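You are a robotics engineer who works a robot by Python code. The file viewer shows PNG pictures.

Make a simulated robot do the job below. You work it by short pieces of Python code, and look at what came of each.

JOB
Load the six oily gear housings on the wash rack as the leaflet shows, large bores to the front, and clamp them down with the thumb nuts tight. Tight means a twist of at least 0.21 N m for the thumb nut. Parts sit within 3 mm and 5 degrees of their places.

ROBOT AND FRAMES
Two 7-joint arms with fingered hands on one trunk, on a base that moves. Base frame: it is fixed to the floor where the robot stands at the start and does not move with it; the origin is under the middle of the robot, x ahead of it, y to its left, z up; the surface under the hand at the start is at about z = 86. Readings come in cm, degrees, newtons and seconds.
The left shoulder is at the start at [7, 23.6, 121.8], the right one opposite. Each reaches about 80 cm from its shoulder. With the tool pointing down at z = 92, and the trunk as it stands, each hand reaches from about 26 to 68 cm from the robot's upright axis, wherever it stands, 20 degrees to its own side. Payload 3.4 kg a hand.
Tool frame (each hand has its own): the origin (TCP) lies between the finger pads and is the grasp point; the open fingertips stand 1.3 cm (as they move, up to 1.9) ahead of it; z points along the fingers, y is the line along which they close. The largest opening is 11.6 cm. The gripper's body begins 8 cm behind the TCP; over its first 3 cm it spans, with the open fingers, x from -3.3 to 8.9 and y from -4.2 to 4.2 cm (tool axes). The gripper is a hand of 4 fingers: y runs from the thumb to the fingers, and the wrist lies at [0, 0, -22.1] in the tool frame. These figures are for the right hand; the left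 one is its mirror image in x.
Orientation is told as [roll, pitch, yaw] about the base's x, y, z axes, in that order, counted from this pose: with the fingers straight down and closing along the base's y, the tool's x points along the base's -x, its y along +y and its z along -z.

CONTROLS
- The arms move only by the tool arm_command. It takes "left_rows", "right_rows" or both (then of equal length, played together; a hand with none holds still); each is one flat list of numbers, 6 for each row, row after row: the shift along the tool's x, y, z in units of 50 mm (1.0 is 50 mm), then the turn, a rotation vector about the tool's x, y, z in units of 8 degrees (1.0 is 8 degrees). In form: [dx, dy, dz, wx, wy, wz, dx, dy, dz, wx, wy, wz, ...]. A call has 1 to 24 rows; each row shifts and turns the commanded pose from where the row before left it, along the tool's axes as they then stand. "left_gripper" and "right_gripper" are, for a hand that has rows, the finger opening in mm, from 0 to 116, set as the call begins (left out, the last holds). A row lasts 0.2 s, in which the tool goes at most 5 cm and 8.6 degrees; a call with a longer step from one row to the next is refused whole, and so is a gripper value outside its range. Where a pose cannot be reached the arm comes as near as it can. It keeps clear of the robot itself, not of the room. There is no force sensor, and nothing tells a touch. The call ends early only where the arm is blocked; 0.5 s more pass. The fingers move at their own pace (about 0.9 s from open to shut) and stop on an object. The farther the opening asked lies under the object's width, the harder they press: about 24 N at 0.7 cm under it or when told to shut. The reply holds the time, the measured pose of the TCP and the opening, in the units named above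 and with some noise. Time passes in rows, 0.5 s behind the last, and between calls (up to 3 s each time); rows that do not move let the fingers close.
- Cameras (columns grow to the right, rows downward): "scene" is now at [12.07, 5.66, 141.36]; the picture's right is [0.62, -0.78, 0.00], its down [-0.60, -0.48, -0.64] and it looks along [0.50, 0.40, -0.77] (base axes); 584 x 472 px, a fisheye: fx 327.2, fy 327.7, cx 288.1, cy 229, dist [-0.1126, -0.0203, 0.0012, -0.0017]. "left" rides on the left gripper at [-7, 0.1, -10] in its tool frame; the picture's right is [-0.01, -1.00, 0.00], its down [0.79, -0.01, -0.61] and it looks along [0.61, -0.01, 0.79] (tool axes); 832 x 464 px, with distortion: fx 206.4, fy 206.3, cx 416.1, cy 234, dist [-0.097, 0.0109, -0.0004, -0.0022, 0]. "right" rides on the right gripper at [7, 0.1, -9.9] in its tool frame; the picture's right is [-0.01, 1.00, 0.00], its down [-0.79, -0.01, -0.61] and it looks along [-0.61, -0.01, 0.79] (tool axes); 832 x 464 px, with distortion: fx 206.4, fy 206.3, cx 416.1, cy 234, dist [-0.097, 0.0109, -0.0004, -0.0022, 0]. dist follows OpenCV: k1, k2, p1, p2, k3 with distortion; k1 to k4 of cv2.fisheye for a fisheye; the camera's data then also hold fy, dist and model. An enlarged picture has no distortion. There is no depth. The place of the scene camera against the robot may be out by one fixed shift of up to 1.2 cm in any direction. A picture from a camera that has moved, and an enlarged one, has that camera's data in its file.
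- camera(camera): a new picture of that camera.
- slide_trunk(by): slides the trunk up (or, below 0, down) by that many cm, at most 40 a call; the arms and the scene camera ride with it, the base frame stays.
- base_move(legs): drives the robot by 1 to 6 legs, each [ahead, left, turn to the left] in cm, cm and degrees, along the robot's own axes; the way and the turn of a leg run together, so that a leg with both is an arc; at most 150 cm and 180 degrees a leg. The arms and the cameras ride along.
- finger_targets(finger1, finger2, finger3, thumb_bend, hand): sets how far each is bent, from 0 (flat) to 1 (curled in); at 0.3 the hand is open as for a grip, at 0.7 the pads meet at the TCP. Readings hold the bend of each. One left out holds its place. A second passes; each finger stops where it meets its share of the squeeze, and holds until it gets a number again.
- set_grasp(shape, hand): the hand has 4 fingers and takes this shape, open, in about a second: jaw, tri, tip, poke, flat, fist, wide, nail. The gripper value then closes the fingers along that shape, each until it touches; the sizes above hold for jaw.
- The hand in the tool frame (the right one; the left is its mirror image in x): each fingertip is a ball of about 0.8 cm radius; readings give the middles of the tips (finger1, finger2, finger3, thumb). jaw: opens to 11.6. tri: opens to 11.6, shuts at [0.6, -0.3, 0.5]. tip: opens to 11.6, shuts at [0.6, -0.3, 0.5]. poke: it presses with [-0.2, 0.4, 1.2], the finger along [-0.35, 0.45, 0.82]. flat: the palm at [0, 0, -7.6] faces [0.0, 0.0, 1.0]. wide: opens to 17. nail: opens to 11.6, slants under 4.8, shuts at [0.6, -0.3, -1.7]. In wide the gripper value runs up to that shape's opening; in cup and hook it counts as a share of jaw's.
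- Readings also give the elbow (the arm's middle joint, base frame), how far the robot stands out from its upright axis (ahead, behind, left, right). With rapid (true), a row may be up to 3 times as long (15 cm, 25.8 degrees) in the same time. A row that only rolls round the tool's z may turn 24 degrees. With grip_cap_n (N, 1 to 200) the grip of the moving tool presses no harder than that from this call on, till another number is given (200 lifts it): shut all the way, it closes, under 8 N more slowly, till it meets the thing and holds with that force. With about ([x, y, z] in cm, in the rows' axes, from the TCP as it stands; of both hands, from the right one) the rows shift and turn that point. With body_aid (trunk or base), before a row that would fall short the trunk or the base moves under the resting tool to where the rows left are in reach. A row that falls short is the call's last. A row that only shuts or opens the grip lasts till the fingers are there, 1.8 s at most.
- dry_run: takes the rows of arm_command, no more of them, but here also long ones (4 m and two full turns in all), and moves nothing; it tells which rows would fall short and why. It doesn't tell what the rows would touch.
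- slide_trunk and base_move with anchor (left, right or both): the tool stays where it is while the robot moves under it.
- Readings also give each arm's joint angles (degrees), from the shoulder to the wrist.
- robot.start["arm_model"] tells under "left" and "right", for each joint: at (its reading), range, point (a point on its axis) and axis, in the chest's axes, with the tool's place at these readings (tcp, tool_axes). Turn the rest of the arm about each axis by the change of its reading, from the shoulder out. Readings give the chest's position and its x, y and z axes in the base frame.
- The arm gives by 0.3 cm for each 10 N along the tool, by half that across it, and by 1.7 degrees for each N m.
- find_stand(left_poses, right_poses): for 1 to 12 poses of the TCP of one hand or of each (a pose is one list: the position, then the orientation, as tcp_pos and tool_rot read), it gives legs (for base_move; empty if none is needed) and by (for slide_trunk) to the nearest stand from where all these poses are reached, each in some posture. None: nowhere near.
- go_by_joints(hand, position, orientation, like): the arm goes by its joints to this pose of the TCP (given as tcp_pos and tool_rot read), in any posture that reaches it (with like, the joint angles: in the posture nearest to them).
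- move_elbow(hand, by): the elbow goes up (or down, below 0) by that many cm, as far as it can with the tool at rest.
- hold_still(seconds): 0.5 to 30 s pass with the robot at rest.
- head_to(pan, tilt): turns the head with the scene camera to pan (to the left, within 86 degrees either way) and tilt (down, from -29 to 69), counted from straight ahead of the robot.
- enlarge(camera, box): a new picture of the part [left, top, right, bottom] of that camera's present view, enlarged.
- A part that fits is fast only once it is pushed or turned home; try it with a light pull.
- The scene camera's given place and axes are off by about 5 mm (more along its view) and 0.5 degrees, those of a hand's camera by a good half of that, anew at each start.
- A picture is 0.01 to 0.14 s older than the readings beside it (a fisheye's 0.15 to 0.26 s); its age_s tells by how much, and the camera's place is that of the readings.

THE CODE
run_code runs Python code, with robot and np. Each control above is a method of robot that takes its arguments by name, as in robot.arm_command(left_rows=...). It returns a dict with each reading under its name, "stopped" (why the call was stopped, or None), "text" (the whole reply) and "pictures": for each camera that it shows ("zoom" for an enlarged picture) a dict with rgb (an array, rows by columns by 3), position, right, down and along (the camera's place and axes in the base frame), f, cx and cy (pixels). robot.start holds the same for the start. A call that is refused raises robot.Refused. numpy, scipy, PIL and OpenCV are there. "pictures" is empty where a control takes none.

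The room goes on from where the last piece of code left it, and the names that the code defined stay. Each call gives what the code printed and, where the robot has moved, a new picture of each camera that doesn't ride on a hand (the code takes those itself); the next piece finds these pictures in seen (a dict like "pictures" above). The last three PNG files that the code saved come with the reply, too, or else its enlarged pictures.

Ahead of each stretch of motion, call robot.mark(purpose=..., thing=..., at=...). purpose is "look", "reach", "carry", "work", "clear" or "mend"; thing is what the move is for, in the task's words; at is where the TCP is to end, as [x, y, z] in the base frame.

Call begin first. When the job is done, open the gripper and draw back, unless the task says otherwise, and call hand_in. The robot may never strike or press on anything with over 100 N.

Request:
begin()

```text
The code runs in /workdir/runs/start0.
time: 0.0
left_tcp_pos: [30.04, 46.58, 120.39]
left_tool_rot: [-0.1, 0.0, -0.2]
left_finger_gap: 11.59
left_shape: jaw
left_bend: [0.3, 0.3, 0.3, 0.3]
left_fingertips: [[-1.88, 6.6, 0.5], [1.95, 6.6, 0.54], [1.9, -6.67, 0.51], [-1.91, -6.57, 0.47]]
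left_joint angles: [44.7, 114.2, -18.8, 108.9, -63.3, 109.7, -79.7]
left_elbow: [1.67, 48.92, 130.94]
right_tcp_pos: [47.42, 1.12, 129.32]
right_tool_rot: [0.0, 0.1, -0.1]
right_finger_gap: 11.58
right_shape: jaw
right_bend: [0.3, 0.3, 0.3, 0.3]
right_fingertips: [[1.9, 6.61, 0.55], [-1.85, 6.63, 0.5], [-1.87, -6.63, 0.52], [1.91, -6.58, 0.49]]
right_joint angles: [125.2, -3.1, -86.9, 43.6, 115.3, -115.1, -36.5]
right_elbow: [28.89, -19.38, 137.54]
trunk travel left (down, up): [-72.5, 21.5]
robot x, y, heading: [0.2, -0.07, -0.1]
stands out: [52.5, 26.3, 55.8, 28.9]
chest position: [0.39, 0.11, 121.94]
chest axes: [[1.0, 0.0, -0.002], [0.0, 1.0, -0.0018], [0.002, 0.0018, 1.0]]
head pan, tilt: [38.5, 50.1]
at 0 s; pictures: scene
```

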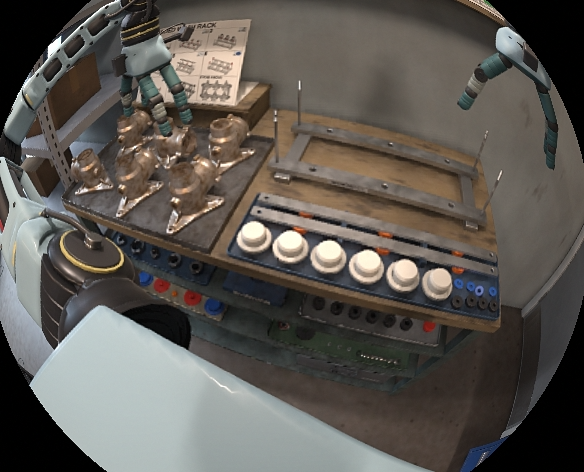

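```python
from PIL import Image
import cv2, json
print(robot.start.keys())
print(robot.start['arm_model'])
def save(p,name):
    Image.fromarray(p['rgb']).save(name)
def zoom(cam,box,name):
    r=robot.enlarge(camera=cam,box=box)
    p=r['pictures']['zoom']; save(p,name); return p
z1=zoom('scene',[150,10,270,115],'z1.png')
z2=zoom('scene',[50,95,280,255],'z2.png')
z3=zoom('scene',[220,70,520,335],'z3.png')
print({k:(v if k!='rgb' else v.shape) for k,v in z1.items()})
print({k:(v if k!='rgb' else v.shape) for k,v in robot.start['pictures']['scene'].items()})
```

```text
dict_keys(['stopped', 'text', 'time', 'left_tcp_pos', 'left_tool_rot', 'left_finger_gap', 'left_shape', 'left_bend', 'left_fingertips', 'left_joint angles', 'left_elbow', 'right_tcp_pos', 'right_tool_rot', 'right_finger_gap', 'right_shape', 'right_bend', 'right_fingertips', 'right_joint angles', 'right_elbow', 'trunk travel left (down, up)', 'robot x, y, heading', 'stands out', 'chest position', 'chest axes', 'head pan, tilt', 'pictures', 'arm_model'])
{'left': {'at': [44.7, 114.24, -18.78, 108.89, -63.26, 109.7, -79.66], 'range': [[-66.0, 170.0], [-23.0, 147.0], [-147.0, 147.0], [2.0, 144.0], [-164.0, 164.0], [-115.0, 115.0], [-172.0, 172.0]], 'point': [[6.76, 16.7, 0.05], [6.76, 23.39, 0.06], [4.38, 30.87, 2.47], [1.36, 48.69, 9.39], [10.38, 49.63, 13.91], [29.46, 46.1, 20.92], [29.48, 46.12, 15.43]], 'axis': [[0.0, -1.0, -0.0018], [0.7094, -0.0013, 0.7048], [0.2894, -0.9113, -0.2929], [0.3801, 0.3902, -0.8386], [-0.9249, 0.1708, -0.3398], [0.1805, 0.9836, 0.0029], [-0.0034, -0.0023, 1.0]], 'slides': [False, False, False, False, False, False, False], 'tcp': [29.54, 46.15, -1.22], 'tool_axes': [[-1.0, 0.0011, -0.0034], [0.0011, 1.0, 0.0024], [0.0034, 0.0023, -1.0]]}, 'right': {'at': [125.19, -3.13, -86.88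, 43.6, 115.33, -115.12, -36.51], 'range': [[-66.0, 170.0], [-23.0, 147.0], [-147.0, 147.0], [2.0, 144.0], [-164.0, 164.0], [-115.0, 115.0], [-172.0, 172.0]], 'point': [[6.76, -17.14, -0.01], [6.76, -23.83, -0.02], [13.45, -23.39, 4.72], [28.83, -19.5, 15.81], [35.82, -14.41, 21.07], [46.92, 0.58, 29.91], [46.93, 0.59, 24.41]], 'axis': [[0.0, -1.0, -0.0018], [0.5779, 0.0015, -0.8161], [0.8149, 0.0536, 0.5771], [-0.5746, -0.0558, 0.8165], [0.5377, 0.7264, 0.428], [0.8035, -0.5953, 0.0009], [0.003, 0.0025, -1.0]], 'slides': [False, False, False, False, False, False, False], 'tcp': [46.98, 0.63, 7.76], 'tool_axes': [[-1.0, 0.0004, -0.003], [0.0004, 1.0, 0.0025], [0.003, 0.0025, -1.0]]}}
{'position': array([ 12.07,   5.66, 141.36]), 'right': array([ 6.224e-01, -7.827e-01,  2.000e-04]), 'down': array([-0.6019, -0.4788, -0.6391]), 'along': array([ 0.5003,  0.3977, -0.7691]), 'f': 901.8, 'cx': 607.8, 'cy': 916.4, 'age_s': 0.193, 'rgb': (584, 584, 3)}
{'position': array([ 12.07,   5.66, 141.36]), 'right': array([ 6.224e-01, -7.827e-01,  2.000e-04]), 'down': array([-0.6019, -0.4788, -0.6391]), 'along': array([ 0.5003,  0.3977, -0.7691]), 'f': 327.2, 'cx': 288.1, 'cy': 229.0, 'fy': 327.7, 'dist': array([-0.1126, -0.0203,  0.0012, -0.0017]), 'model': 'fisheye', 'age_s': 0.193, 'rgb': (472, 584, 3)}
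at 0 s; pictures: z1.png, z2.png, z3.png
```

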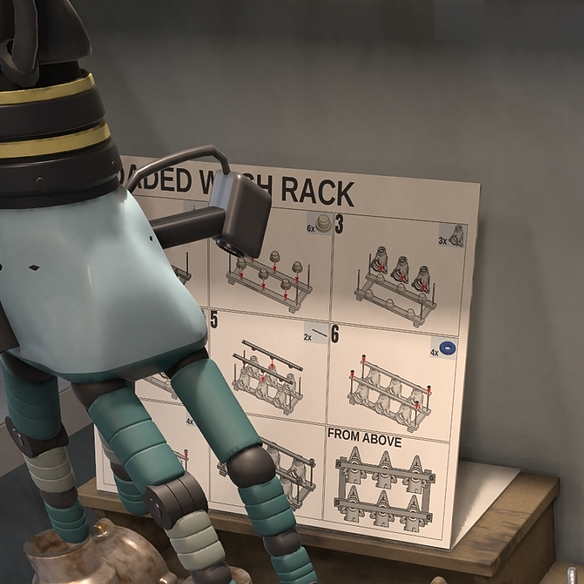

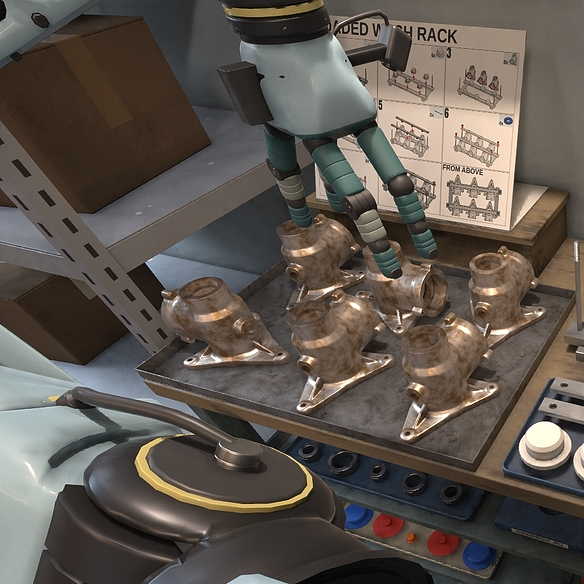

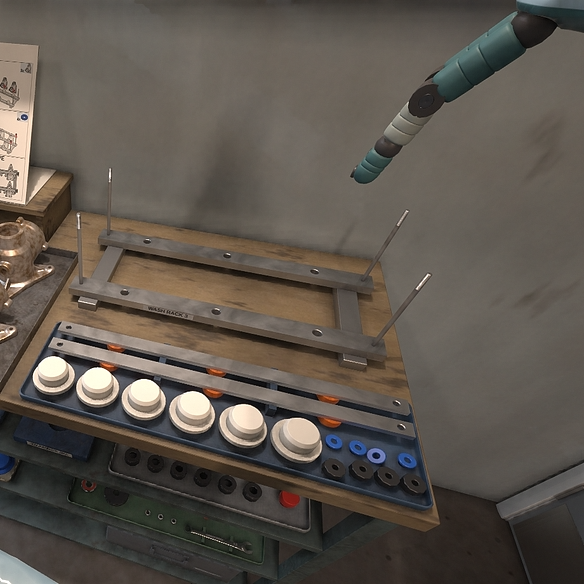

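```python
pl=robot.camera(camera='left')['pictures']['left']; save(pl,'l.png')
pr=robot.camera(camera='right')['pictures']['right']; save(pr,'r.png')
z1=zoom('scene',[165,20,255,110],'z1.png')
print({k:(v if k!='rgb' else v.shape) for k,v in pl.items()})
print({k:(v if k!='rgb' else v.shape) for k,v in pr.items()})
```

```text
{'position': array([ 36.94,  46.61, 130.38]), 'right': array([ 0.0084, -1.    ,  0.001 ]), 'down': array([-0.7939, -0.006 ,  0.608 ]), 'along': array([-0.608 , -0.006 , -0.7939]), 'f': 206.4, 'cx': 416.1, 'cy': 234.0, 'fy': 206.3, 'dist': array([-0.097 ,  0.0109, -0.0004, -0.0022,  0.    ]), 'model': 'radial', 'age_s': 0.127, 'rgb': (464, 832, 3)}
{'position': array([ 40.51,   1.36, 139.35]), 'right': array([ 9.e-03,  1.e+00, -8.e-04]), 'down': array([ 0.7953, -0.0066,  0.6061]), 'along': array([ 0.6061, -0.0061, -0.7954]), 'f': 206.4, 'cx': 416.1, 'cy': 234.0, 'fy': 206.3, 'dist': array([-0.097 ,  0.0109, -0.0004, -0.0022,  0.    ]), 'model': 'radial', 'age_s': 0.129, 'rgb': (464, 832, 3)}
at 0 s; pictures: l.png, r.png, z1.png
```

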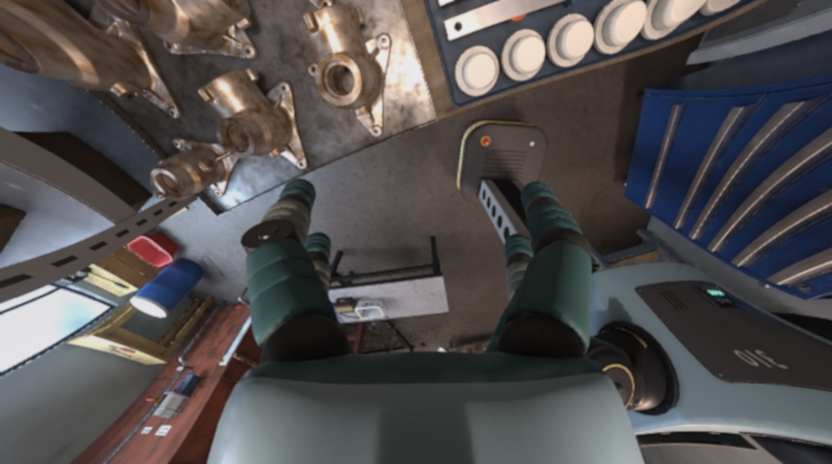

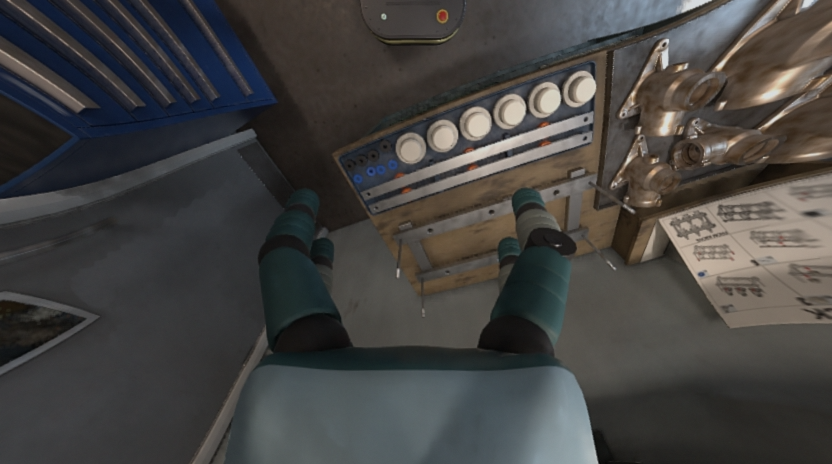

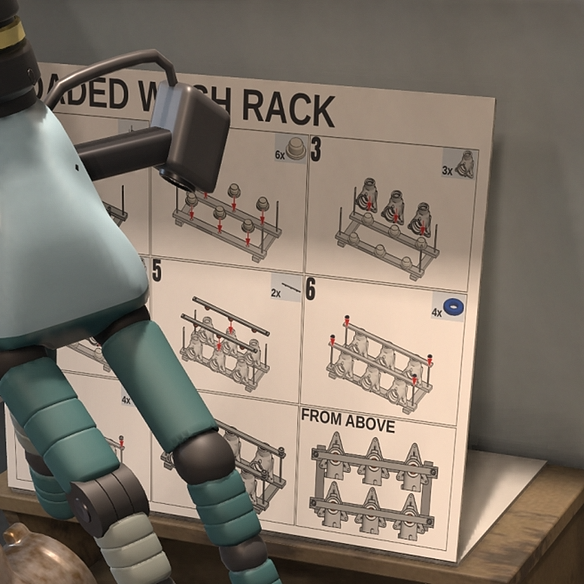

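```python
z=zoom('right',[650,170,832,340],'z1.png')
Image.fromarray(z['rgb'][::-1,::-1]).save('z1.png')
z=zoom('scene',[195,66,245,110],'z2.png')
z=zoom('scene',[172,28,250,80],'z3.png')
```

```text
at 0 s; pictures: z1.png, z2.png, z3.png
```

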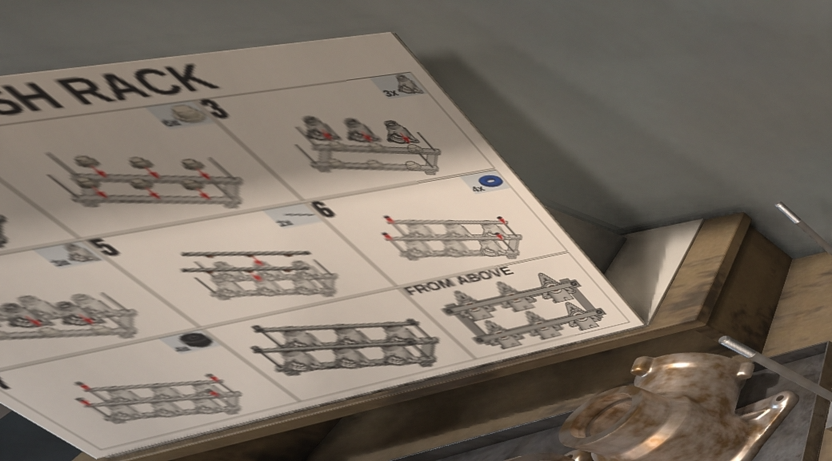

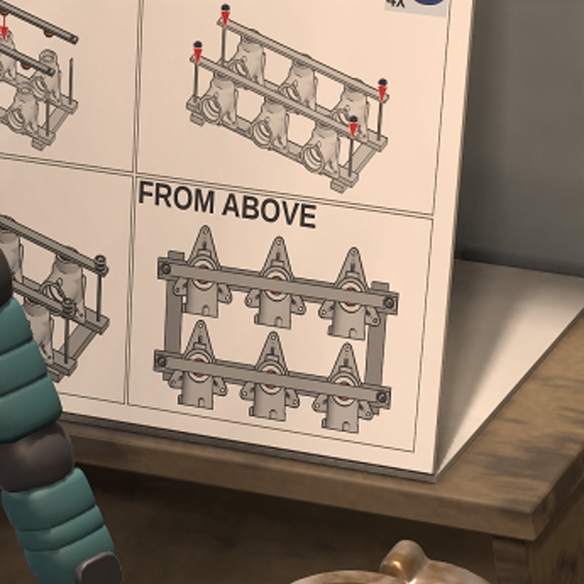

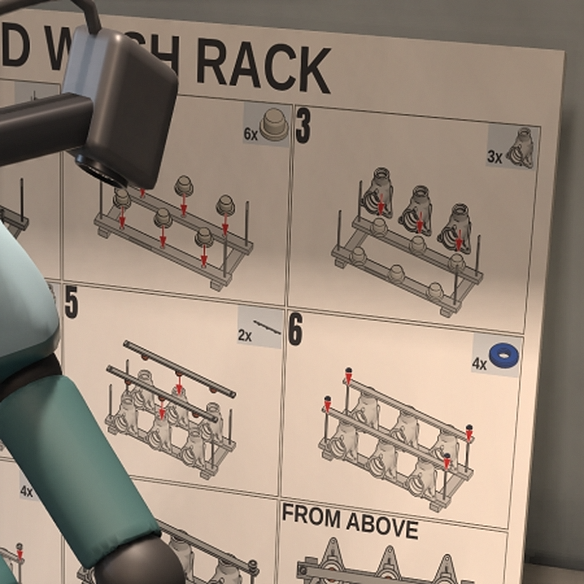

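```python
Z={}
Z['nuts']=zoom('scene',[420,245,510,325],'z1.png')
Z['plugsL']=zoom('scene',[228,185,328,285],'z2.png')
Z['rackL']=zoom('scene',[260,75,370,195],'z3.png')
```

```text
at 0 s; pictures: z1.png, z2.png, z3.png
```

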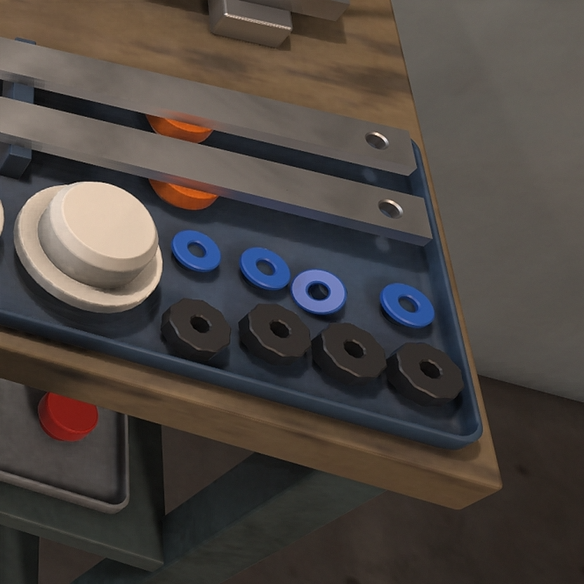

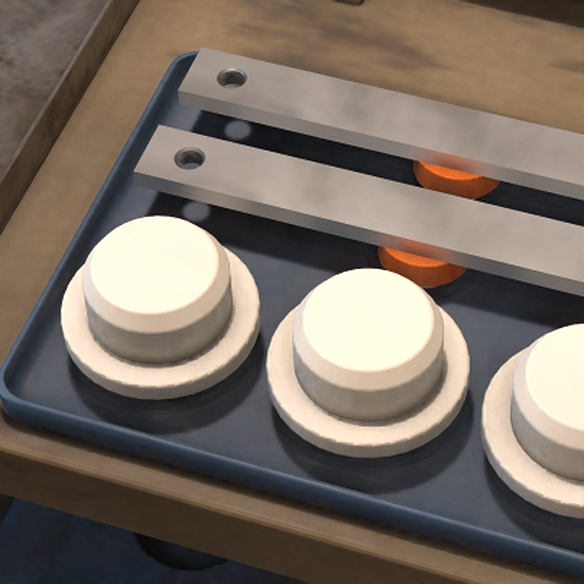

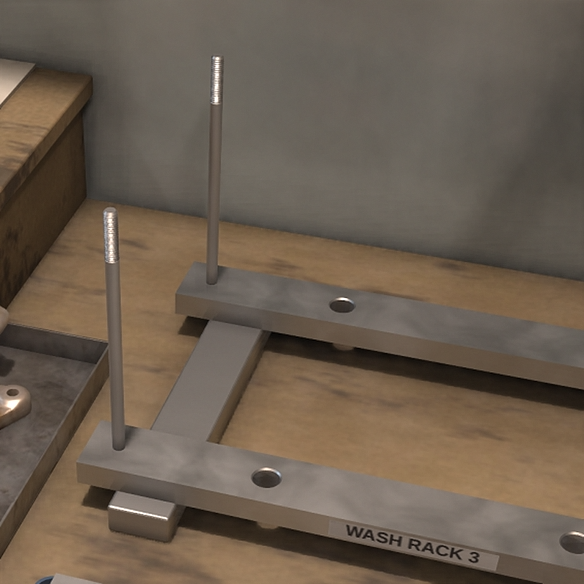

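```python
from scipy.spatial.transform import Rotation as Rot
from scipy.optimize import least_squares
np.set_printoptions(precision=2,suppress=True,linewidth=160)
def camR(p): return np.array([p['right'],p['down'],p['along']],float).T
def Kof(p): return np.array([[p['f'],0,p['cx']],[0,p.get('fy',p['f']),p['cy']],[0,0,1.]])
def ray(p,u,v):
    m=p.get('model'); pt=np.array([[[u,v]]],float)
    if m=='fisheye': x,y=cv2.fisheye.undistortPoints(pt,Kof(p),np.array(p['dist'],float))[0,0]
    elif m=='radial': x,y=cv2.undistortPointsIter(pt,Kof(p),np.array(p['dist'],float),None,None,(3,100,1e-9))[0,0]
    else: x,y=(u-p['cx'])/p['f'],(v-p['cy'])/p.get('fy',p['f'])
    d=camR(p)@np.array([x,y,1.]); return np.array(p['position'],float),d/np.linalg.norm(d)
def proj(p,X):
    X=np.atleast_2d(np.array(X,float)); c=(X-np.array(p['position']))@camR(p)
    m=p.get('model')
    if m=='fisheye': o=cv2.fisheye.projectPoints(c[None],np.zeros(3),np.zeros(3),Kof(p),np.array(p['dist'],float))[0][0]
    elif m=='radial': o=cv2.projectPoints(c,np.zeros(3),np.zeros(3),Kof(p),np.array(p['dist'],float))[0][:,0]
    else: o=np.c_[p['cx']+p['f']*c[:,0]/c[:,2],p['cy']+p.get('fy',p['f'])*c[:,1]/c[:,2]]
    return o
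def onz(p,u,v,z):
    o,d=ray(p,u,v); return o+d*(z-o[2])/d[2]
def tri(*obs):
    A=np.zeros((3,3));b=np.zeros(3);rs=[ray(*o) for o in obs]
    for o,d in rs:
        M=np.eye(3)-np.outer(d,d);A+=M;b+=M@o
    X=np.linalg.solve(A,b)
    return X,[round(float(np.linalg.norm(np.cross(X-o,d))),2) for o,d in rs]
Z['r_nuts']=zoom('right',[325,125,445,215],'z1.png')
Z['r_left']=zoom('right',[520,50,660,190],'z2.png')
Z['r_rackR']=zoom('right',[375,205,495,325],'z3.png')
for k in ['r_nuts','r_left','r_rackR']: print({k:(v if k!='rgb' else v.shape) for k,v in Z[k].items()})
```

```text
{'position': array([ 40.51,   1.36, 139.35]), 'right': array([ 0.01,  1.  , -0.  ]), 'down': array([ 0.8 , -0.01,  0.61]), 'along': array([ 0.61, -0.01, -0.8 ]), 'f': 1001.3, 'cx': 574.1, 'cy': 553.1, 'age_s': 0.129, 'rgb': (461, 832, 3)}
{'position': array([ 40.51,   1.36, 139.35]), 'right': array([ 0.01,  1.  , -0.  ]), 'down': array([ 0.8 , -0.01,  0.61]), 'along': array([ 0.61, -0.01, -0.8 ]), 'f': 505.8, 'cx': -98.0, 'cy': 571.9, 'age_s': 0.129, 'rgb': (461, 832, 3)}
{'position': array([ 40.51,   1.36, 139.35]), 'right': array([ 0.01,  1.  , -0.  ]), 'down': array([ 0.8 , -0.01,  0.61]), 'along': array([ 0.61, -0.01, -0.8 ]), 'f': 767.0, 'cx': 341.3, 'cy': 109.7, 'age_s': 0.129, 'rgb': (461, 832, 3)}
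at 0 s; pictures: z1.png, z2.png, z3.png
```

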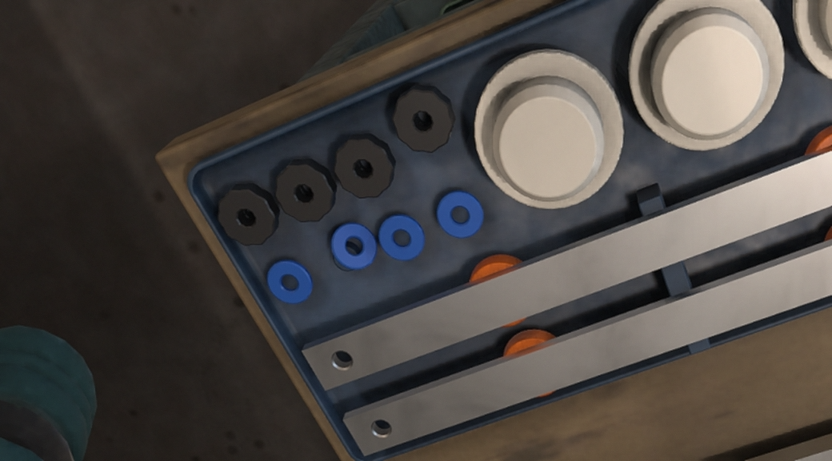

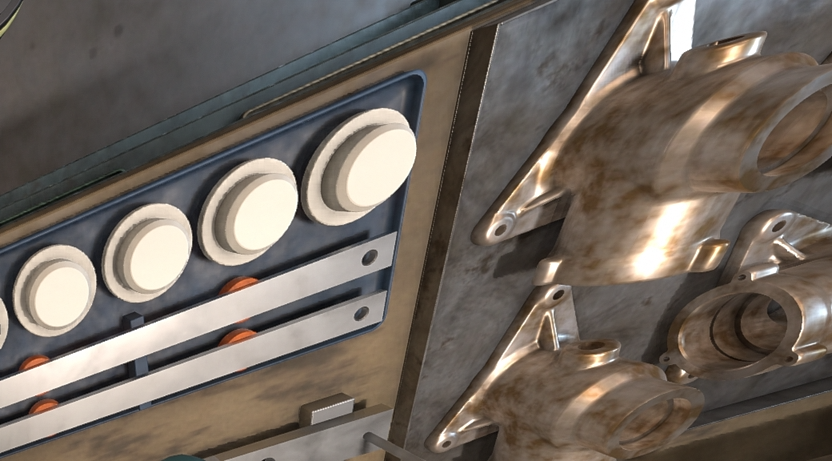

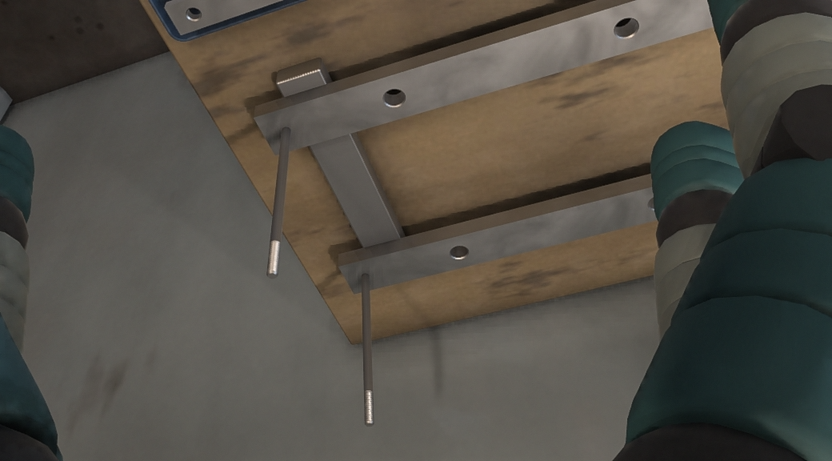

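```python
Z['s_w']=zoom('scene',[445,268,500,318],'z1.png')
Z['r_w']=zoom('right',[340,140,405,190],'z2.png')
Z['s_rackR']=zoom('scene',[400,115,520,240],'z3.png')
```

```text
at 0 s; pictures: z1.png, z2.png, z3.png
```

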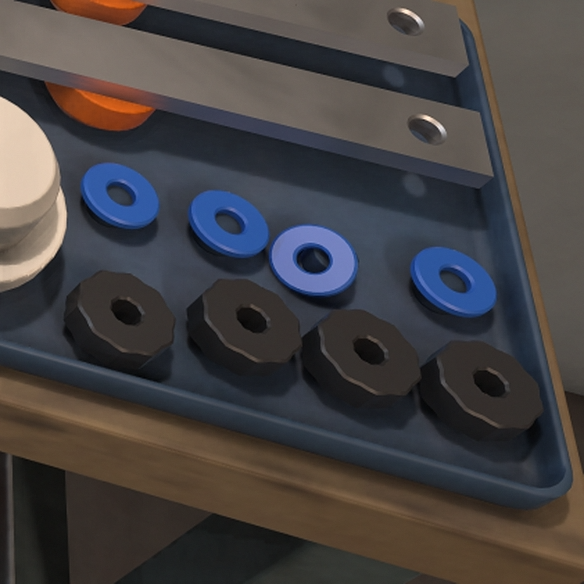

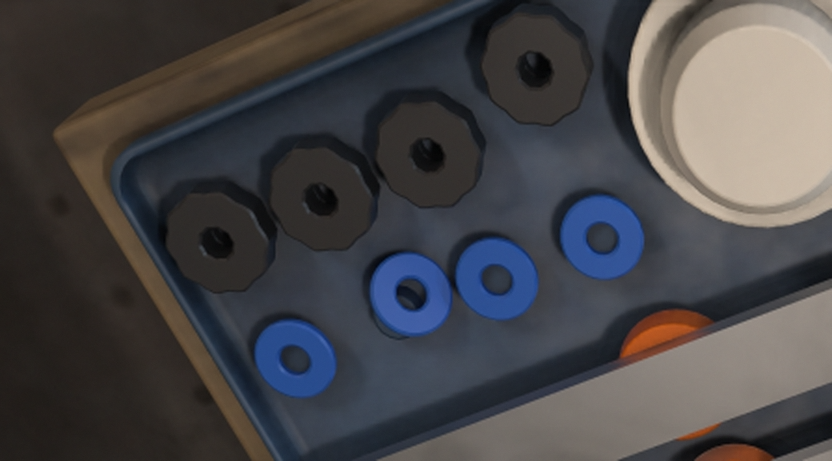

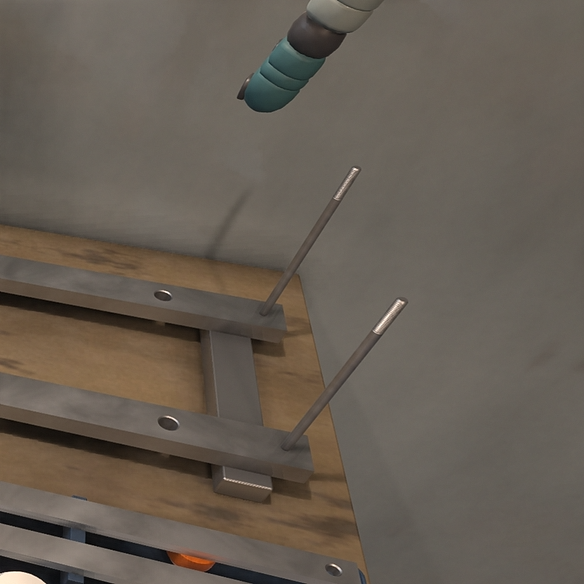

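```python
s,r=Z['s_w'],Z['r_w']
for a,b in zip([(120,194),(228,221),(313,258),(453,280),(126,311),(252,318),(370,349),(489,383)],[(602,238),(497,279),(411,294),(295,359),(534,69),(427,154),(320,199),(216,242)]):
    print(tri((s,*a),(r,*b)))
s,r=Z['s_rackR'],Z['r_rackR']
for n,a,b in [('FRbase',(288,446),(286,130)),('FRtop',(402,300),(272,274)),('BRbase',(265,313),(365,276)),('BRtop',(357,169),(369,423)),('hFR',(168,423),(394,98)),('hBR',(162,295),(459,252))]:
    print(n,tri((s,*a),(r,*b)))
Z['r_rackL']=zoom('right',[540,150,650,280],'z1.png')
Z['s_rackM']=zoom('scene',[300,115,460,225],'z2.png')
Z['l_plugs']=zoom('left',[420,0,620,110],'z3.png')
```

```text
(array([57.88, -4.72, 87.68]), [0.02, 0.02])
(array([59.02, -7.84, 87.76]), [0.0, 0.0])
(array([ 59.51, -10.45,  87.57]), [0.01, 0.01])
(array([ 61.42, -14.18,  87.67]), [0.02, 0.02])
(array([53.1 , -6.06, 88.44]), [0.02, 0.02])
(array([55.25, -9.21, 88.55]), [0.01, 0.01])
(array([ 56.43, -12.36,  88.57]), [0.0, 0.0])
(array([ 57.66, -15.56,  88.41]), [0.0, 0.0])
FRbase (array([79.91, -3.68, 90.31]), [0.11, 0.11])
FRtop (array([ 80.42,  -3.66, 105.11]), [0.01, 0.01])
BRbase (array([98.52,  2.91, 89.81]), [0.2, 0.2])
BRtop (array([ 99.2 ,   2.97, 104.77]), [0.13, 0.13])
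hFR (array([77.29,  5.17, 89.54]), [0.07, 0.07])
hBR (array([95.59, 11.92, 89.46]), [0.12, 0.12])
at 0 s; pictures: z1.png, z2.png, z3.png
```

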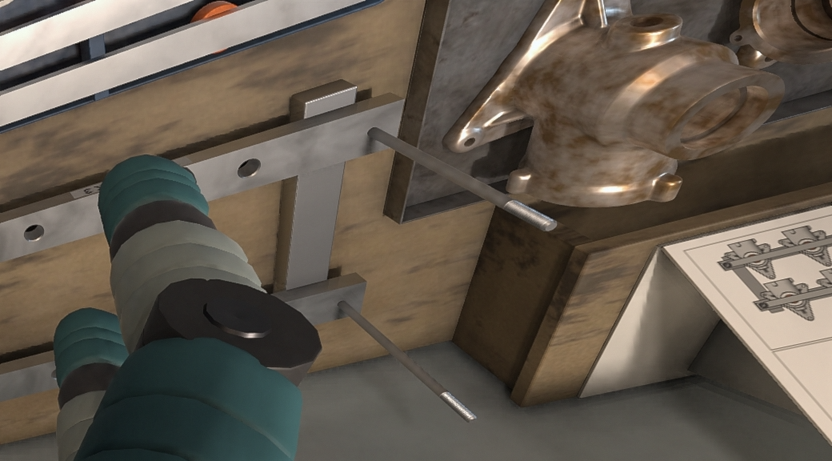

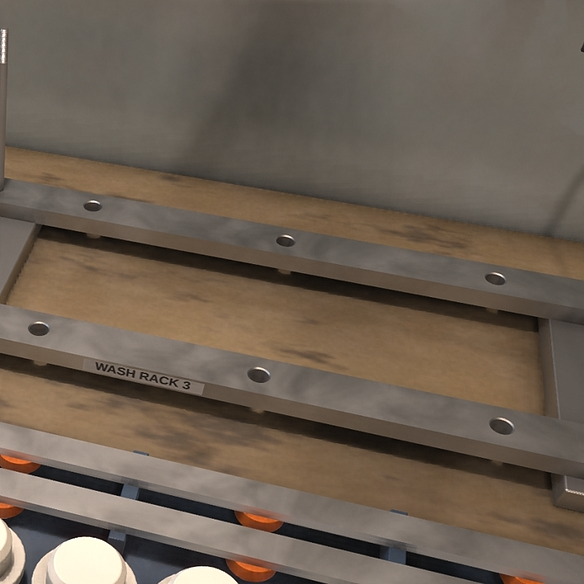

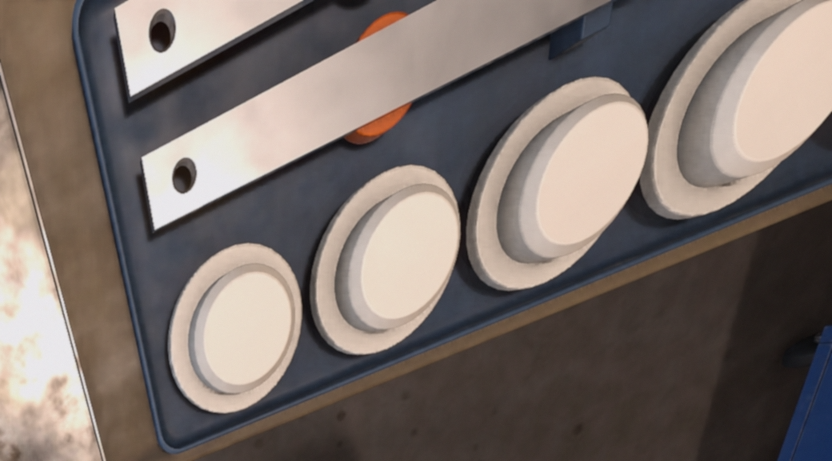

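```python
s,r=Z['rackL'],Z['r_rackL']
for n,a,b in [('FLbase',(118,447),(373,133)),('FLtop',(110,210),(552,226)),('BLbase',(211,282),(343,307)),('BLtop',(217,58),(473,418)),('hFL',(266,477),(249,168))]:
    print(n,tri((s,*a),(r,*b)))
print('hFM',tri((Z['s_rackM'],259,374),(Z['r_rackL'],34,233)),tri((Z['s_rackM'],259,374),(Z['r_rackR'],626,27)))
for n,a in zip(['hBL','hBM','hBR','hFL','hFM','hFR'],[(92,205),(285,241),(495,279),(38,329),(259,374),(501,426)]): print(n,onz(Z['s_rackM'],*a,89.5))
print('barholeF L',tri((Z['plugsL'],189,158),(Z['r_left'],369,257)),tri((Z['plugsL'],189,158),(Z['l_plugs'],184,175)),tri((Z['r_left'],369,257),(Z['l_plugs'],184,175)))
print('barholeB L',tri((Z['plugsL'],231,77),(Z['r_left'],361,314)),tri((Z['plugsL'],231,77),(Z['l_plugs'],162,30)),tri((Z['r_left'],361,314),(Z['l_plugs'],162,30)))
print('barholeF R',tri((Z['nuts'],390,208),(Z['r_nuts'],342,360)))
print('barholeB R',tri((Z['nuts'],377,140),(Z['r_nuts'],381,428)))
print('plug1 top',tri((Z['plugsL'],155,264),(Z['r_left'],380,165)),tri((Z['plugsL'],155,264),(Z['l_plugs'],247,328)))
print('plug2 top',tri((Z['plugsL'],367,320),(Z['r_left'],263,213)),tri((Z['plugsL'],367,320),(Z['l_plugs'],405,256)))
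print('plug6 top',tri((Z['nuts'],105,221),(Z['r_nuts'],548,144)))
```

```text
FLbase (array([61.11, 48.32, 89.88]), [0.24, 0.24])
FLtop (array([ 60.8 ,  48.01, 105.54]), [0.18, 0.18])
BLbase (array([79.47, 55.17, 89.78]), [0.45, 0.45])
BLtop (array([ 78.62,  54.51, 105.45]), [0.28, 0.28])
hFL (array([64.18, 39.36, 90.04]), [0.12, 0.12])
hFM (array([70.66, 22.32, 89.9 ]), [0.1, 0.1]) (array([70.47, 22.24, 90.05]), [0.06, 0.06])
hBL [82.71 46.19 89.5 ]
hBM [88.94 28.9  89.5 ]
hBR [95.34 11.7  89.5 ]
hFL [64.48 39.52 89.5 ]
hFM [71.04 22.35 89.5 ]
hFR [77.29  5.11 89.5 ]
barholeF L (array([45.53, 40.13, 89.89]), [0.05, 0.05]) (array([45.16, 40.13, 89.94]), [0.31, 0.31]) (array([45.25, 40.27, 89.7 ]), [0.31, 0.31])
barholeB L (array([49.84, 41.8 , 89.82]), [0.08, 0.08]) (array([49.45, 41.74, 89.86]), [0.29, 0.29]) (array([49.56, 41.89, 89.71]), [0.32, 0.32])
barholeF R (array([ 65.07, -11.55,  89.64]), [0.01, 0.01])
barholeB R (array([69.33, -9.98, 89.64]), [0.03, 0.03])
plug1 top (array([39.59, 36.13, 92.15]), [0.04, 0.04]) (array([39.42, 36.39, 91.99]), [0.29, 0.29])
plug2 top (array([42.39, 29.07, 91.82]), [0.08, 0.08]) (array([42.14, 29.2 , 91.87]), [0.25, 0.25])
plug6 top (array([53.4 ,  0.06, 91.52]), [0.05, 0.05])
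at 0 s; pictures: none, as the robot has not moved
```

```python
import datetime
Z['r_base']=zoom('right',[300,0,560,140],'z1.png')
Z['l_base']=zoom('left',[400,90,640,280],'z2.png')
Z['s_low']=zoom('scene',[90,200,510,420],'z3.png')
```

```text
at 0 s; pictures: z1.png, z2.png, z3.png
```

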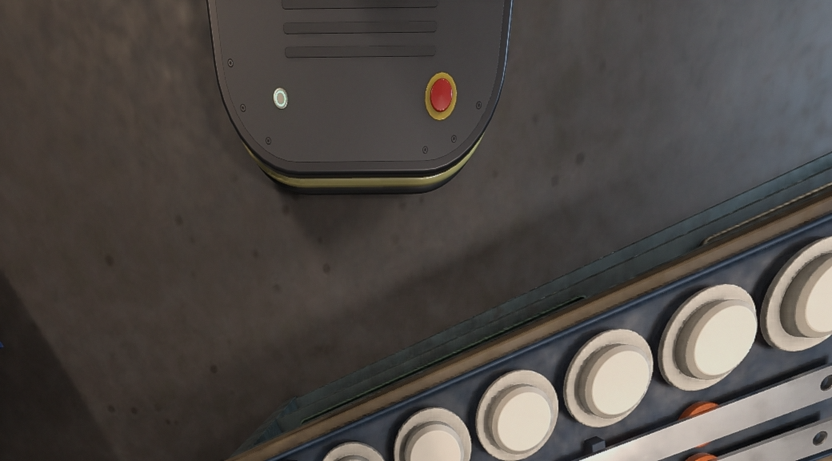

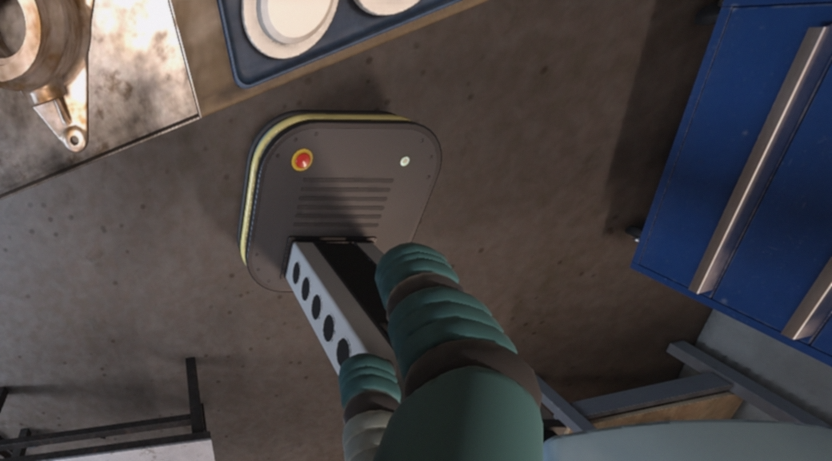

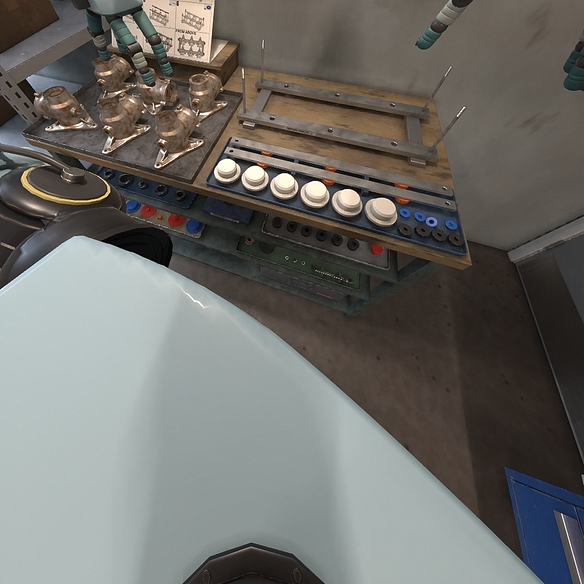

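```python
print(tri((Z['r_base'],441,95),(Z['l_base'],302,159)),tri((Z['r_base'],280,98),(Z['l_base'],405,161)))
th=np.radians(19.9); U=np.array([np.cos(th),np.sin(th),0]);V=np.array([-np.sin(th),np.cos(th),0])
def uv(X): X=np.array(X);return np.array([X@U,X@V,X[2]])
for z in (10,15,20,25): print(z,onz(Z['r_base'],350,174,z),onz(Z['r_base'],350,192,z),onz(Z['l_base'],340,113,z),onz(Z['r_base'],215,60,z),onz(Z['r_base'],508,50,z))
print('table corner',tri((Z['s_w'],584,560),(Z['r_w'],56,133)), tri((Z['nuts'],501,487),(Z['r_nuts'],157,156)), uv(tri((Z['nuts'],501,487),(Z['r_nuts'],157,156))[0]))
for z in (0,15,30,45,60): print(z,uv(onz(Z['r_base'],296,398,z)),uv(onz(Z['r_base'],830,152,z)), uv(onz(Z['s_low'],350,315,z)))
Z['s_low2']=zoom('scene',[280,280,480,420],'z3.png')
Z['r_low2']=zoom('right',[350,60,520,150],'z2.png')
```

```text
(array([14.58, 12.58, 26.45]), [0.32, 0.32]) (array([ 14.52, -11.39,  26.55]), [0.48, 0.48])
10 [20.48 -1.55 10.  ] [22.81 -1.62 10.  ] [21.52 -0.06 10.  ] [  7.02 -23.54  10.  ] [ 6.42 24.83 10.  ]
15 [21.25 -1.44 15.  ] [23.49 -1.5  15.  ] [22.16  1.88 15.  ] [  8.32 -22.58  15.  ] [ 7.74 23.93 15.  ]
20 [22.03 -1.33 20.  ] [24.18 -1.39 20.  ] [22.8   3.81 20.  ] [  9.61 -21.61  20.  ] [ 9.05 23.02 20.  ]
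25 [22.8  -1.21 25.  ] [24.86 -1.27 25.  ] [23.44  5.75 25.  ] [ 10.91 -20.65  25.  ] [10.37 22.11 25.  ]
table corner (array([ 55.28, -20.07,  86.13]), [0.15, 0.15]) (array([ 55.25, -20.29,  86.17]), [0.07, 0.07]) [ 45.04 -37.88  86.17]
0 [ 48.01 -34.34   0.  ] [46.62 79.4   0.  ] [ 48.46 -37.38   0.  ]
15 [ 47.   -31.99  15.  ] [45.75 69.5  15.  ] [ 44.73 -33.28  15.  ]
30 [ 45.98 -29.64  30.  ] [44.88 59.61 30.  ] [ 41.   -29.19  30.  ]
45 [ 44.96 -27.29  45.  ] [44.01 49.72 45.  ] [ 37.26 -25.09  45.  ]
60 [ 43.94 -24.94  60.  ] [43.14 39.83 60.  ] [ 33.53 -21.    60.  ]
at 0 s; pictures: z3.png, z2.png
```

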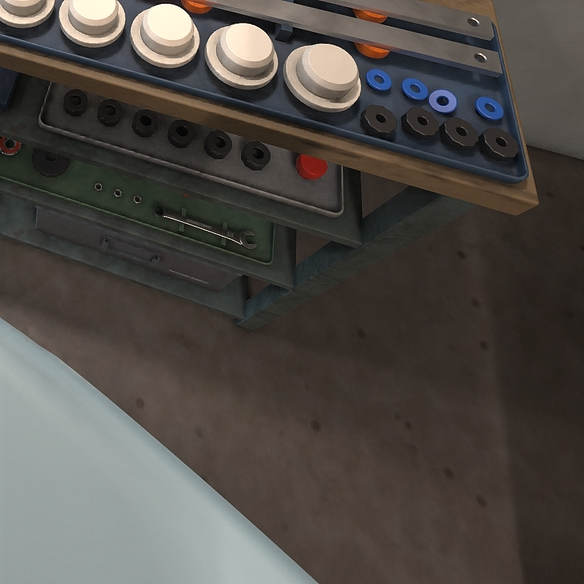

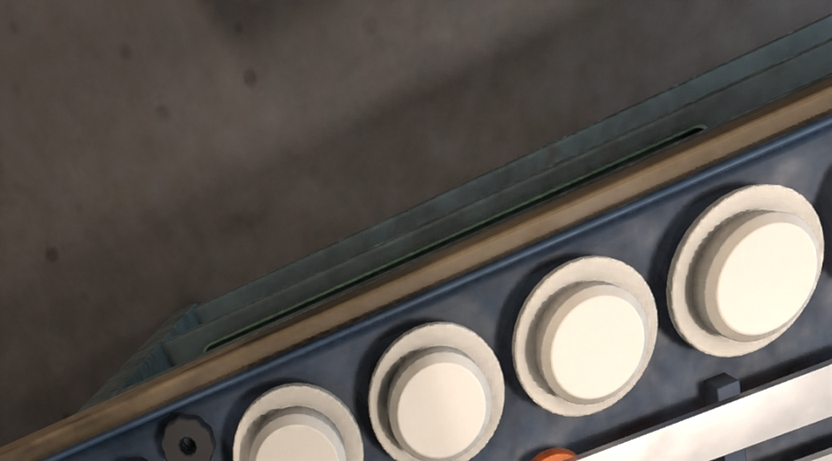

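```python
Z['s_h1']=zoom('scene',[155,150,235,240],'z1.png')
Z['l_h1']=zoom('left',[280,0,420,145],'z2.png')
Z['s_h2']=zoom('scene',[62,135,172,225],'z3.png')
```

```text
at 0 s; pictures: z1.png, z2.png, z3.png
```

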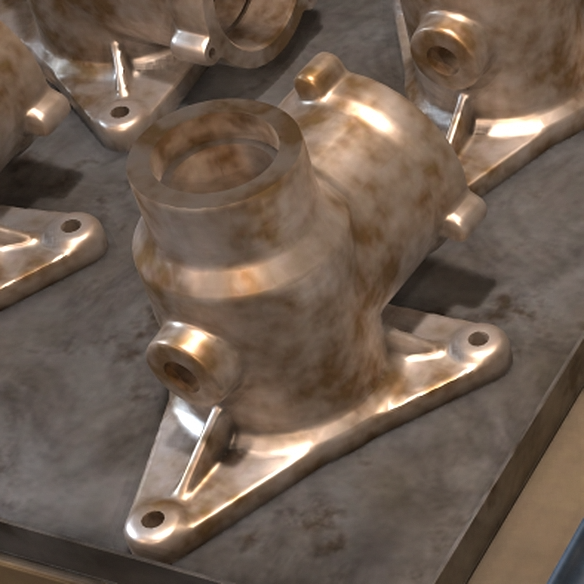

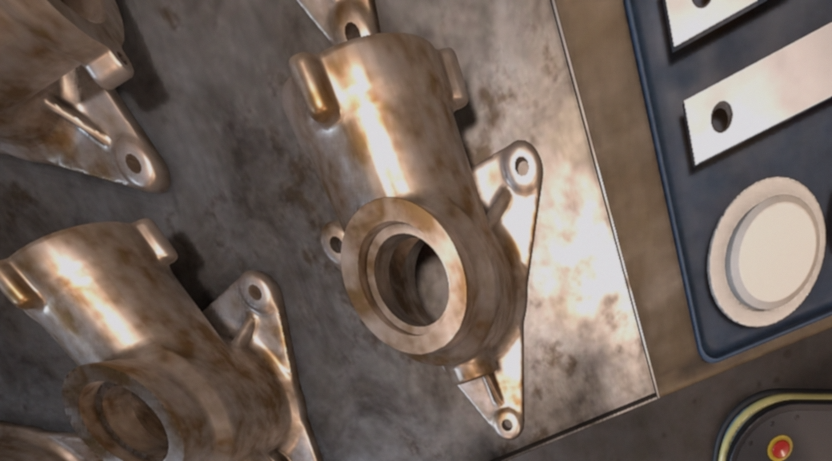

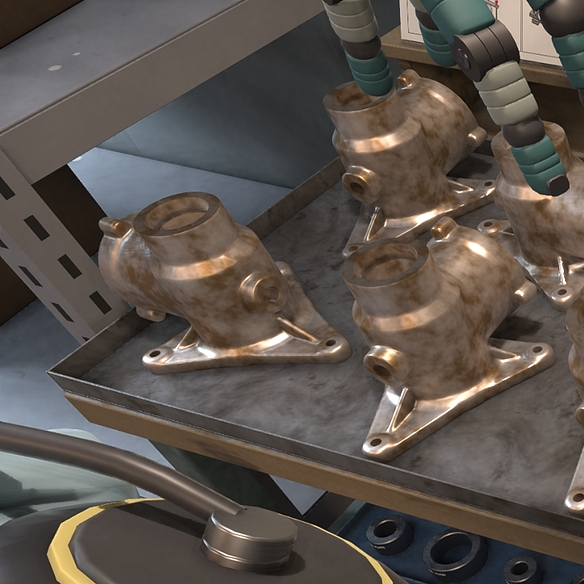

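```python
Z['s_h3']=zoom('scene',[150,100,260,185],'z1.png')
Z['r_h']=zoom('right',[605,25,775,215],'z2.png')
Z['l_h2']=zoom('left',[130,50,320,215],'z3.png')
```

```text
at 0 s; pictures: z1.png, z2.png, z3.png
```

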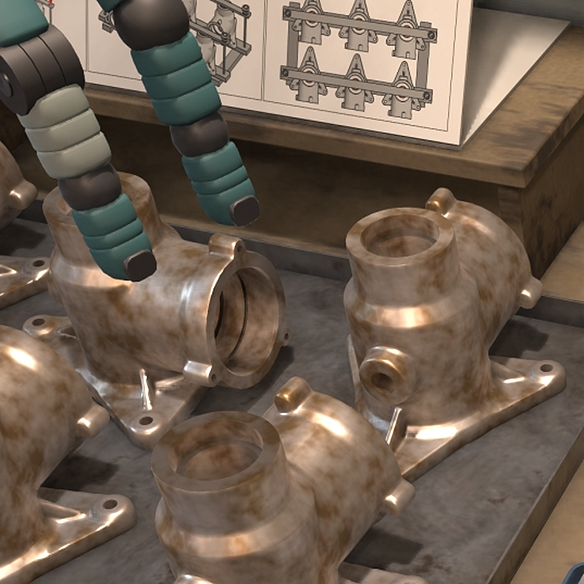

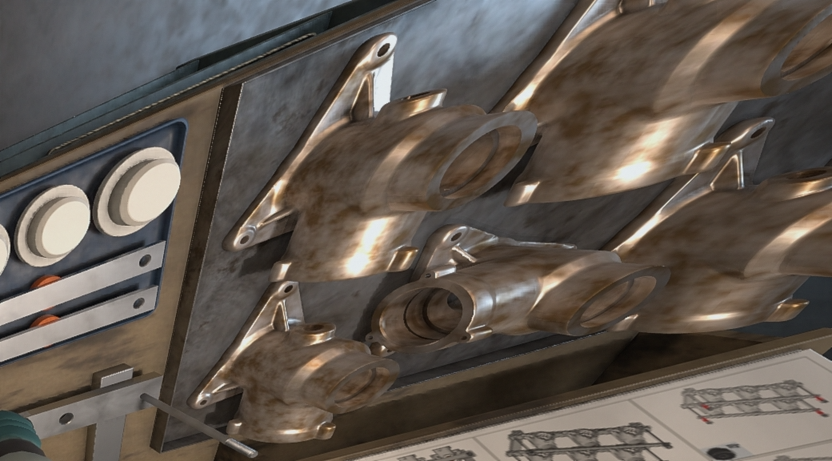

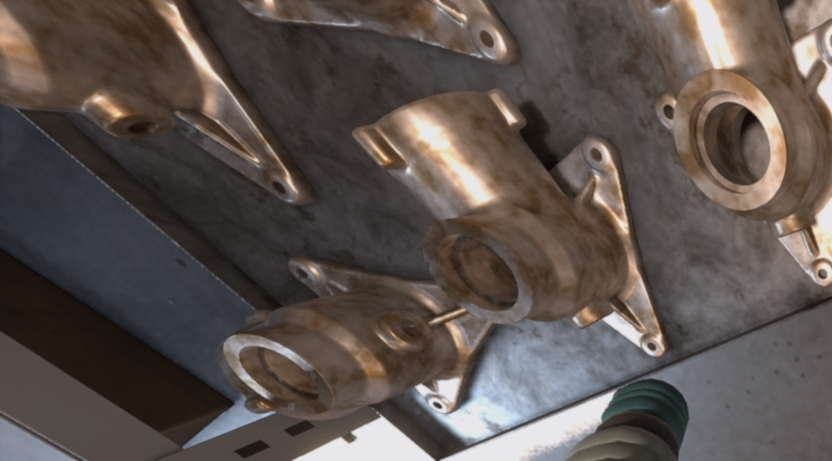

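```python
s,l,r=Z['s_h1'],Z['l_h1'],Z['r_h']
def T(n,*o):
    X,e=tri(*o); print(n,X,'uv',uv(X),e); return X
a=T('H1 neck',(s,218,152),(l,402,275),(r,486,158))
b=T('H1 tip',(s,152,519),(l,507,424),(r,384,49))
c=T('H1 R',(s,478,339),(l,522,165),(r,245,237))
d=onz(l,335,245,c[2]);print(d,uv(d))
print('neck OD',np.linalg.norm(onz(s,128,165,a[2])-onz(s,303,135,a[2])))
print('lug top',T('lug',(s,320,75),(l,312,85),(r,402,259)))
s2=Z['s_h2'];l2=Z['l_h2'];s3=Z['s_h3']
T('H2 neck',(s2,385,263),(l2,476,270));T('H2 tip',(s2,376,441),(l2,652,345));T('H2 R',(s2,537,349),(l2,596,155))
T('H3 neck',(s2,177,215),(l2,273,370));T('H3 a',(s2,154,354),(l2,437,404));print(uv(onz(s2,330,342,c[2])),uv(onz(l2,305,272,c[2])))
T('H4 neck',(s3,400,235),(r,362,383));T('H4 R',(s3,546,368),(r,205,397));print(uv(onz(r,288,289,c[2])))
T('H5 foot',(s3,147,421),(r,456,236));print('H5 neck',uv(onz(r,618,298,a[2])),'tip',uv(onz(s3,41,324,c[2])))
print('H6 neck',uv(onz(s2,358,97,a[2])),uv(onz(l2,279,187,c[2])),uv(onz(s2,487,184,c[2])))
```

```text
H1 neck [38.03 56.34 98.67] uv [54.94 40.03 98.67] [0.52, 0.39, 0.14]
H1 tip [29.74 53.79 88.35] uv [46.28 40.46 88.35] [0.34, 0.53, 0.21]
H1 R [43.56 51.43 88.07] uv [58.47 33.54 88.07] [0.35, 0.4, 0.09]
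[39.48 63.92 88.07] [58.88 46.66 88.07]
neck OD 5.907778288649771
lug [44.91 59.72 96.11] uv [62.56 40.86 96.11] [0.42, 0.48, 0.15]
lug top [44.91 59.72 96.11]
H2 neck [31.49 73.72 98.64] uv [54.7  58.6  98.64] [0.52, 0.52]
H2 tip [23.62 69.83 88.84] uv [45.98 57.62 88.84] [0.49, 0.49]
H2 R [37.45 69.44 88.41] uv [58.85 52.54 88.41] [0.57, 0.57]
H3 neck [24.93 91.44 98.91] uv [54.56 77.5  98.91] [0.58, 0.58]
H3 a [17.74 92.68 89.07] uv [48.23 81.11 89.07] [0.56, 0.56]
[54.55 69.01 88.07] [60.58 82.42 88.07]
H4 neck [55.97 62.   99.21] uv [73.73 39.25 99.21] [0.09, 0.09]
H4 R [61.58 57.5  89.26] uv [77.47 33.1  89.26] [0.1, 0.1]
[66.37 39.97 88.07]
H5 foot [43.66 73.33 88.68] uv [66.02 54.09 88.68] [0.24, 0.24]
H5 neck [72.44 58.74 98.67] tip [72.71 66.39 88.07]
H6 neck [73.46 75.96 98.67] [65.21 77.75 88.07] [78.5  70.82 88.07]
at 0 s; pictures: none, as the robot has not moved
```

```python
for n,p,px in [('cab corner r',pr,(275,101)),('cab corner l',pl,(625,186)),('cab l2',pl,(643,90)),('wall/floor r',pr,(255,135)),('wall/floor r2',pr,(325,230)),('stand l',pl,(440,262)),('stand l2',pl,(433,237))]:
    print(n,[uv(onz(p,*px,z)) for z in (0,10,90)])
ps=robot.start['pictures']['scene']
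for n,px in [('wall floor',(505,305)),('door',(522,312)),('door2',(540,370)),('cab',(503,436))]:
    print(n,[uv(onz(ps,*px,z)) for z in (0,10,90)])
# base outline
out=[(207,0),(213,55),(225,105),(240,140),(258,162),(290,175),(350,176),(420,176),(450,166),(478,142),(497,105),(508,55),(513,0)]
print(np.array([onz(Z['r_base'],*q,25.5) for q in out]))
print(np.array([onz(Z['r_base'],*q,z) for q,z in [((350,188),18),((350,193),5),((460,176),18),((262,176),18)]]))
r=robot.camera(camera='right'); print(r['text']); print(r['pictures']['right']['position'])
Z['s_shelf']=zoom('scene',[10,40,160,230],'z1.png')
Z['l_shelf']=zoom('left',[0,60,260,300],'z2.png')
Z['l_back']=zoom('left',[540,60,832,330],'z3.png')
```

```text
cab corner r [array([ 13.71, -94.1 ,   0.  ]), array([ 15.49, -88.25,  10.  ]), array([ 29.75, -41.41,  90.  ])]
cab corner l [array([-53.34, -99.46,   0.  ]), array([-45.36, -89.43,  10.  ]), array([18.41, -9.23, 90.  ])]
cab l2 [array([ 12.28, -97.84,   0.  ]), array([ 15.22, -87.94,  10.  ]), array([38.73, -8.73, 90.  ])]
wall/floor r [array([  23.91, -120.56,    0.  ]), array([  24.96, -112.81,   10.  ]), array([ 33.37, -50.78,  90.  ])]
wall/floor r2 [array([ 107.06, -120.79,    0.  ]), array([ 102.14, -113.02,   10.  ]), array([ 62.81, -50.86,  90.  ])]
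stand l [array([-80.41,  54.67,   0.  ]), array([-70.36,  52.87,  10.  ]), array([10.02, 38.5 , 90.  ])]
stand l2 [array([-51.03,  52.49,   0.  ]), array([-43.24,  50.86,  10.  ]), array([19.12, 37.83, 90.  ])]
wall floor [array([ 110.04, -103.37,    0.  ]), array([103.2 , -95.97,  10.  ]), array([ 48.43, -36.79,  90.  ])]
door [array([ 107.49, -120.74,    0.  ]), array([ 100.83, -112.11,   10.  ]), array([ 47.51, -43.09,  90.  ])]
door2 [array([  65.74, -149.16,    0.  ]), array([  62.03, -138.52,   10.  ]), array([ 32.34, -53.42,  90.  ])]
cab [array([  20.11, -123.8 ,    0.  ]), array([  19.63, -114.96,   10.  ]), array([ 15.76, -44.21,  90.  ])]
[[  5.69 -20.64  25.5 ]
 [ 10.57 -20.76  25.5 ]
 [ 15.39 -19.88  25.5 ]
 [ 19.01 -18.2   25.5 ]
 [ 21.41 -15.74  25.5 ]
 [ 22.9  -10.81  25.5 ]
 [ 23.1   -1.21  25.5 ]
 [ 23.21  10.01  25.5 ]
 [ 22.13  14.71  25.5 ]
 [ 19.57  18.83  25.5 ]
 [ 15.77  21.22  25.5 ]
 [ 10.97  22.09  25.5 ]
 [  6.08  22.    25.5 ]]
[[ 23.41  -1.42  18.  ]
 [ 22.26  -1.74   5.  ]
 [ 22.13  17.41  18.  ]
 [ 21.82 -16.41  18.  ]]
taken
[ 40.51   1.36 139.35]
at 0 s; pictures: z1.png, z2.png, z3.png
```

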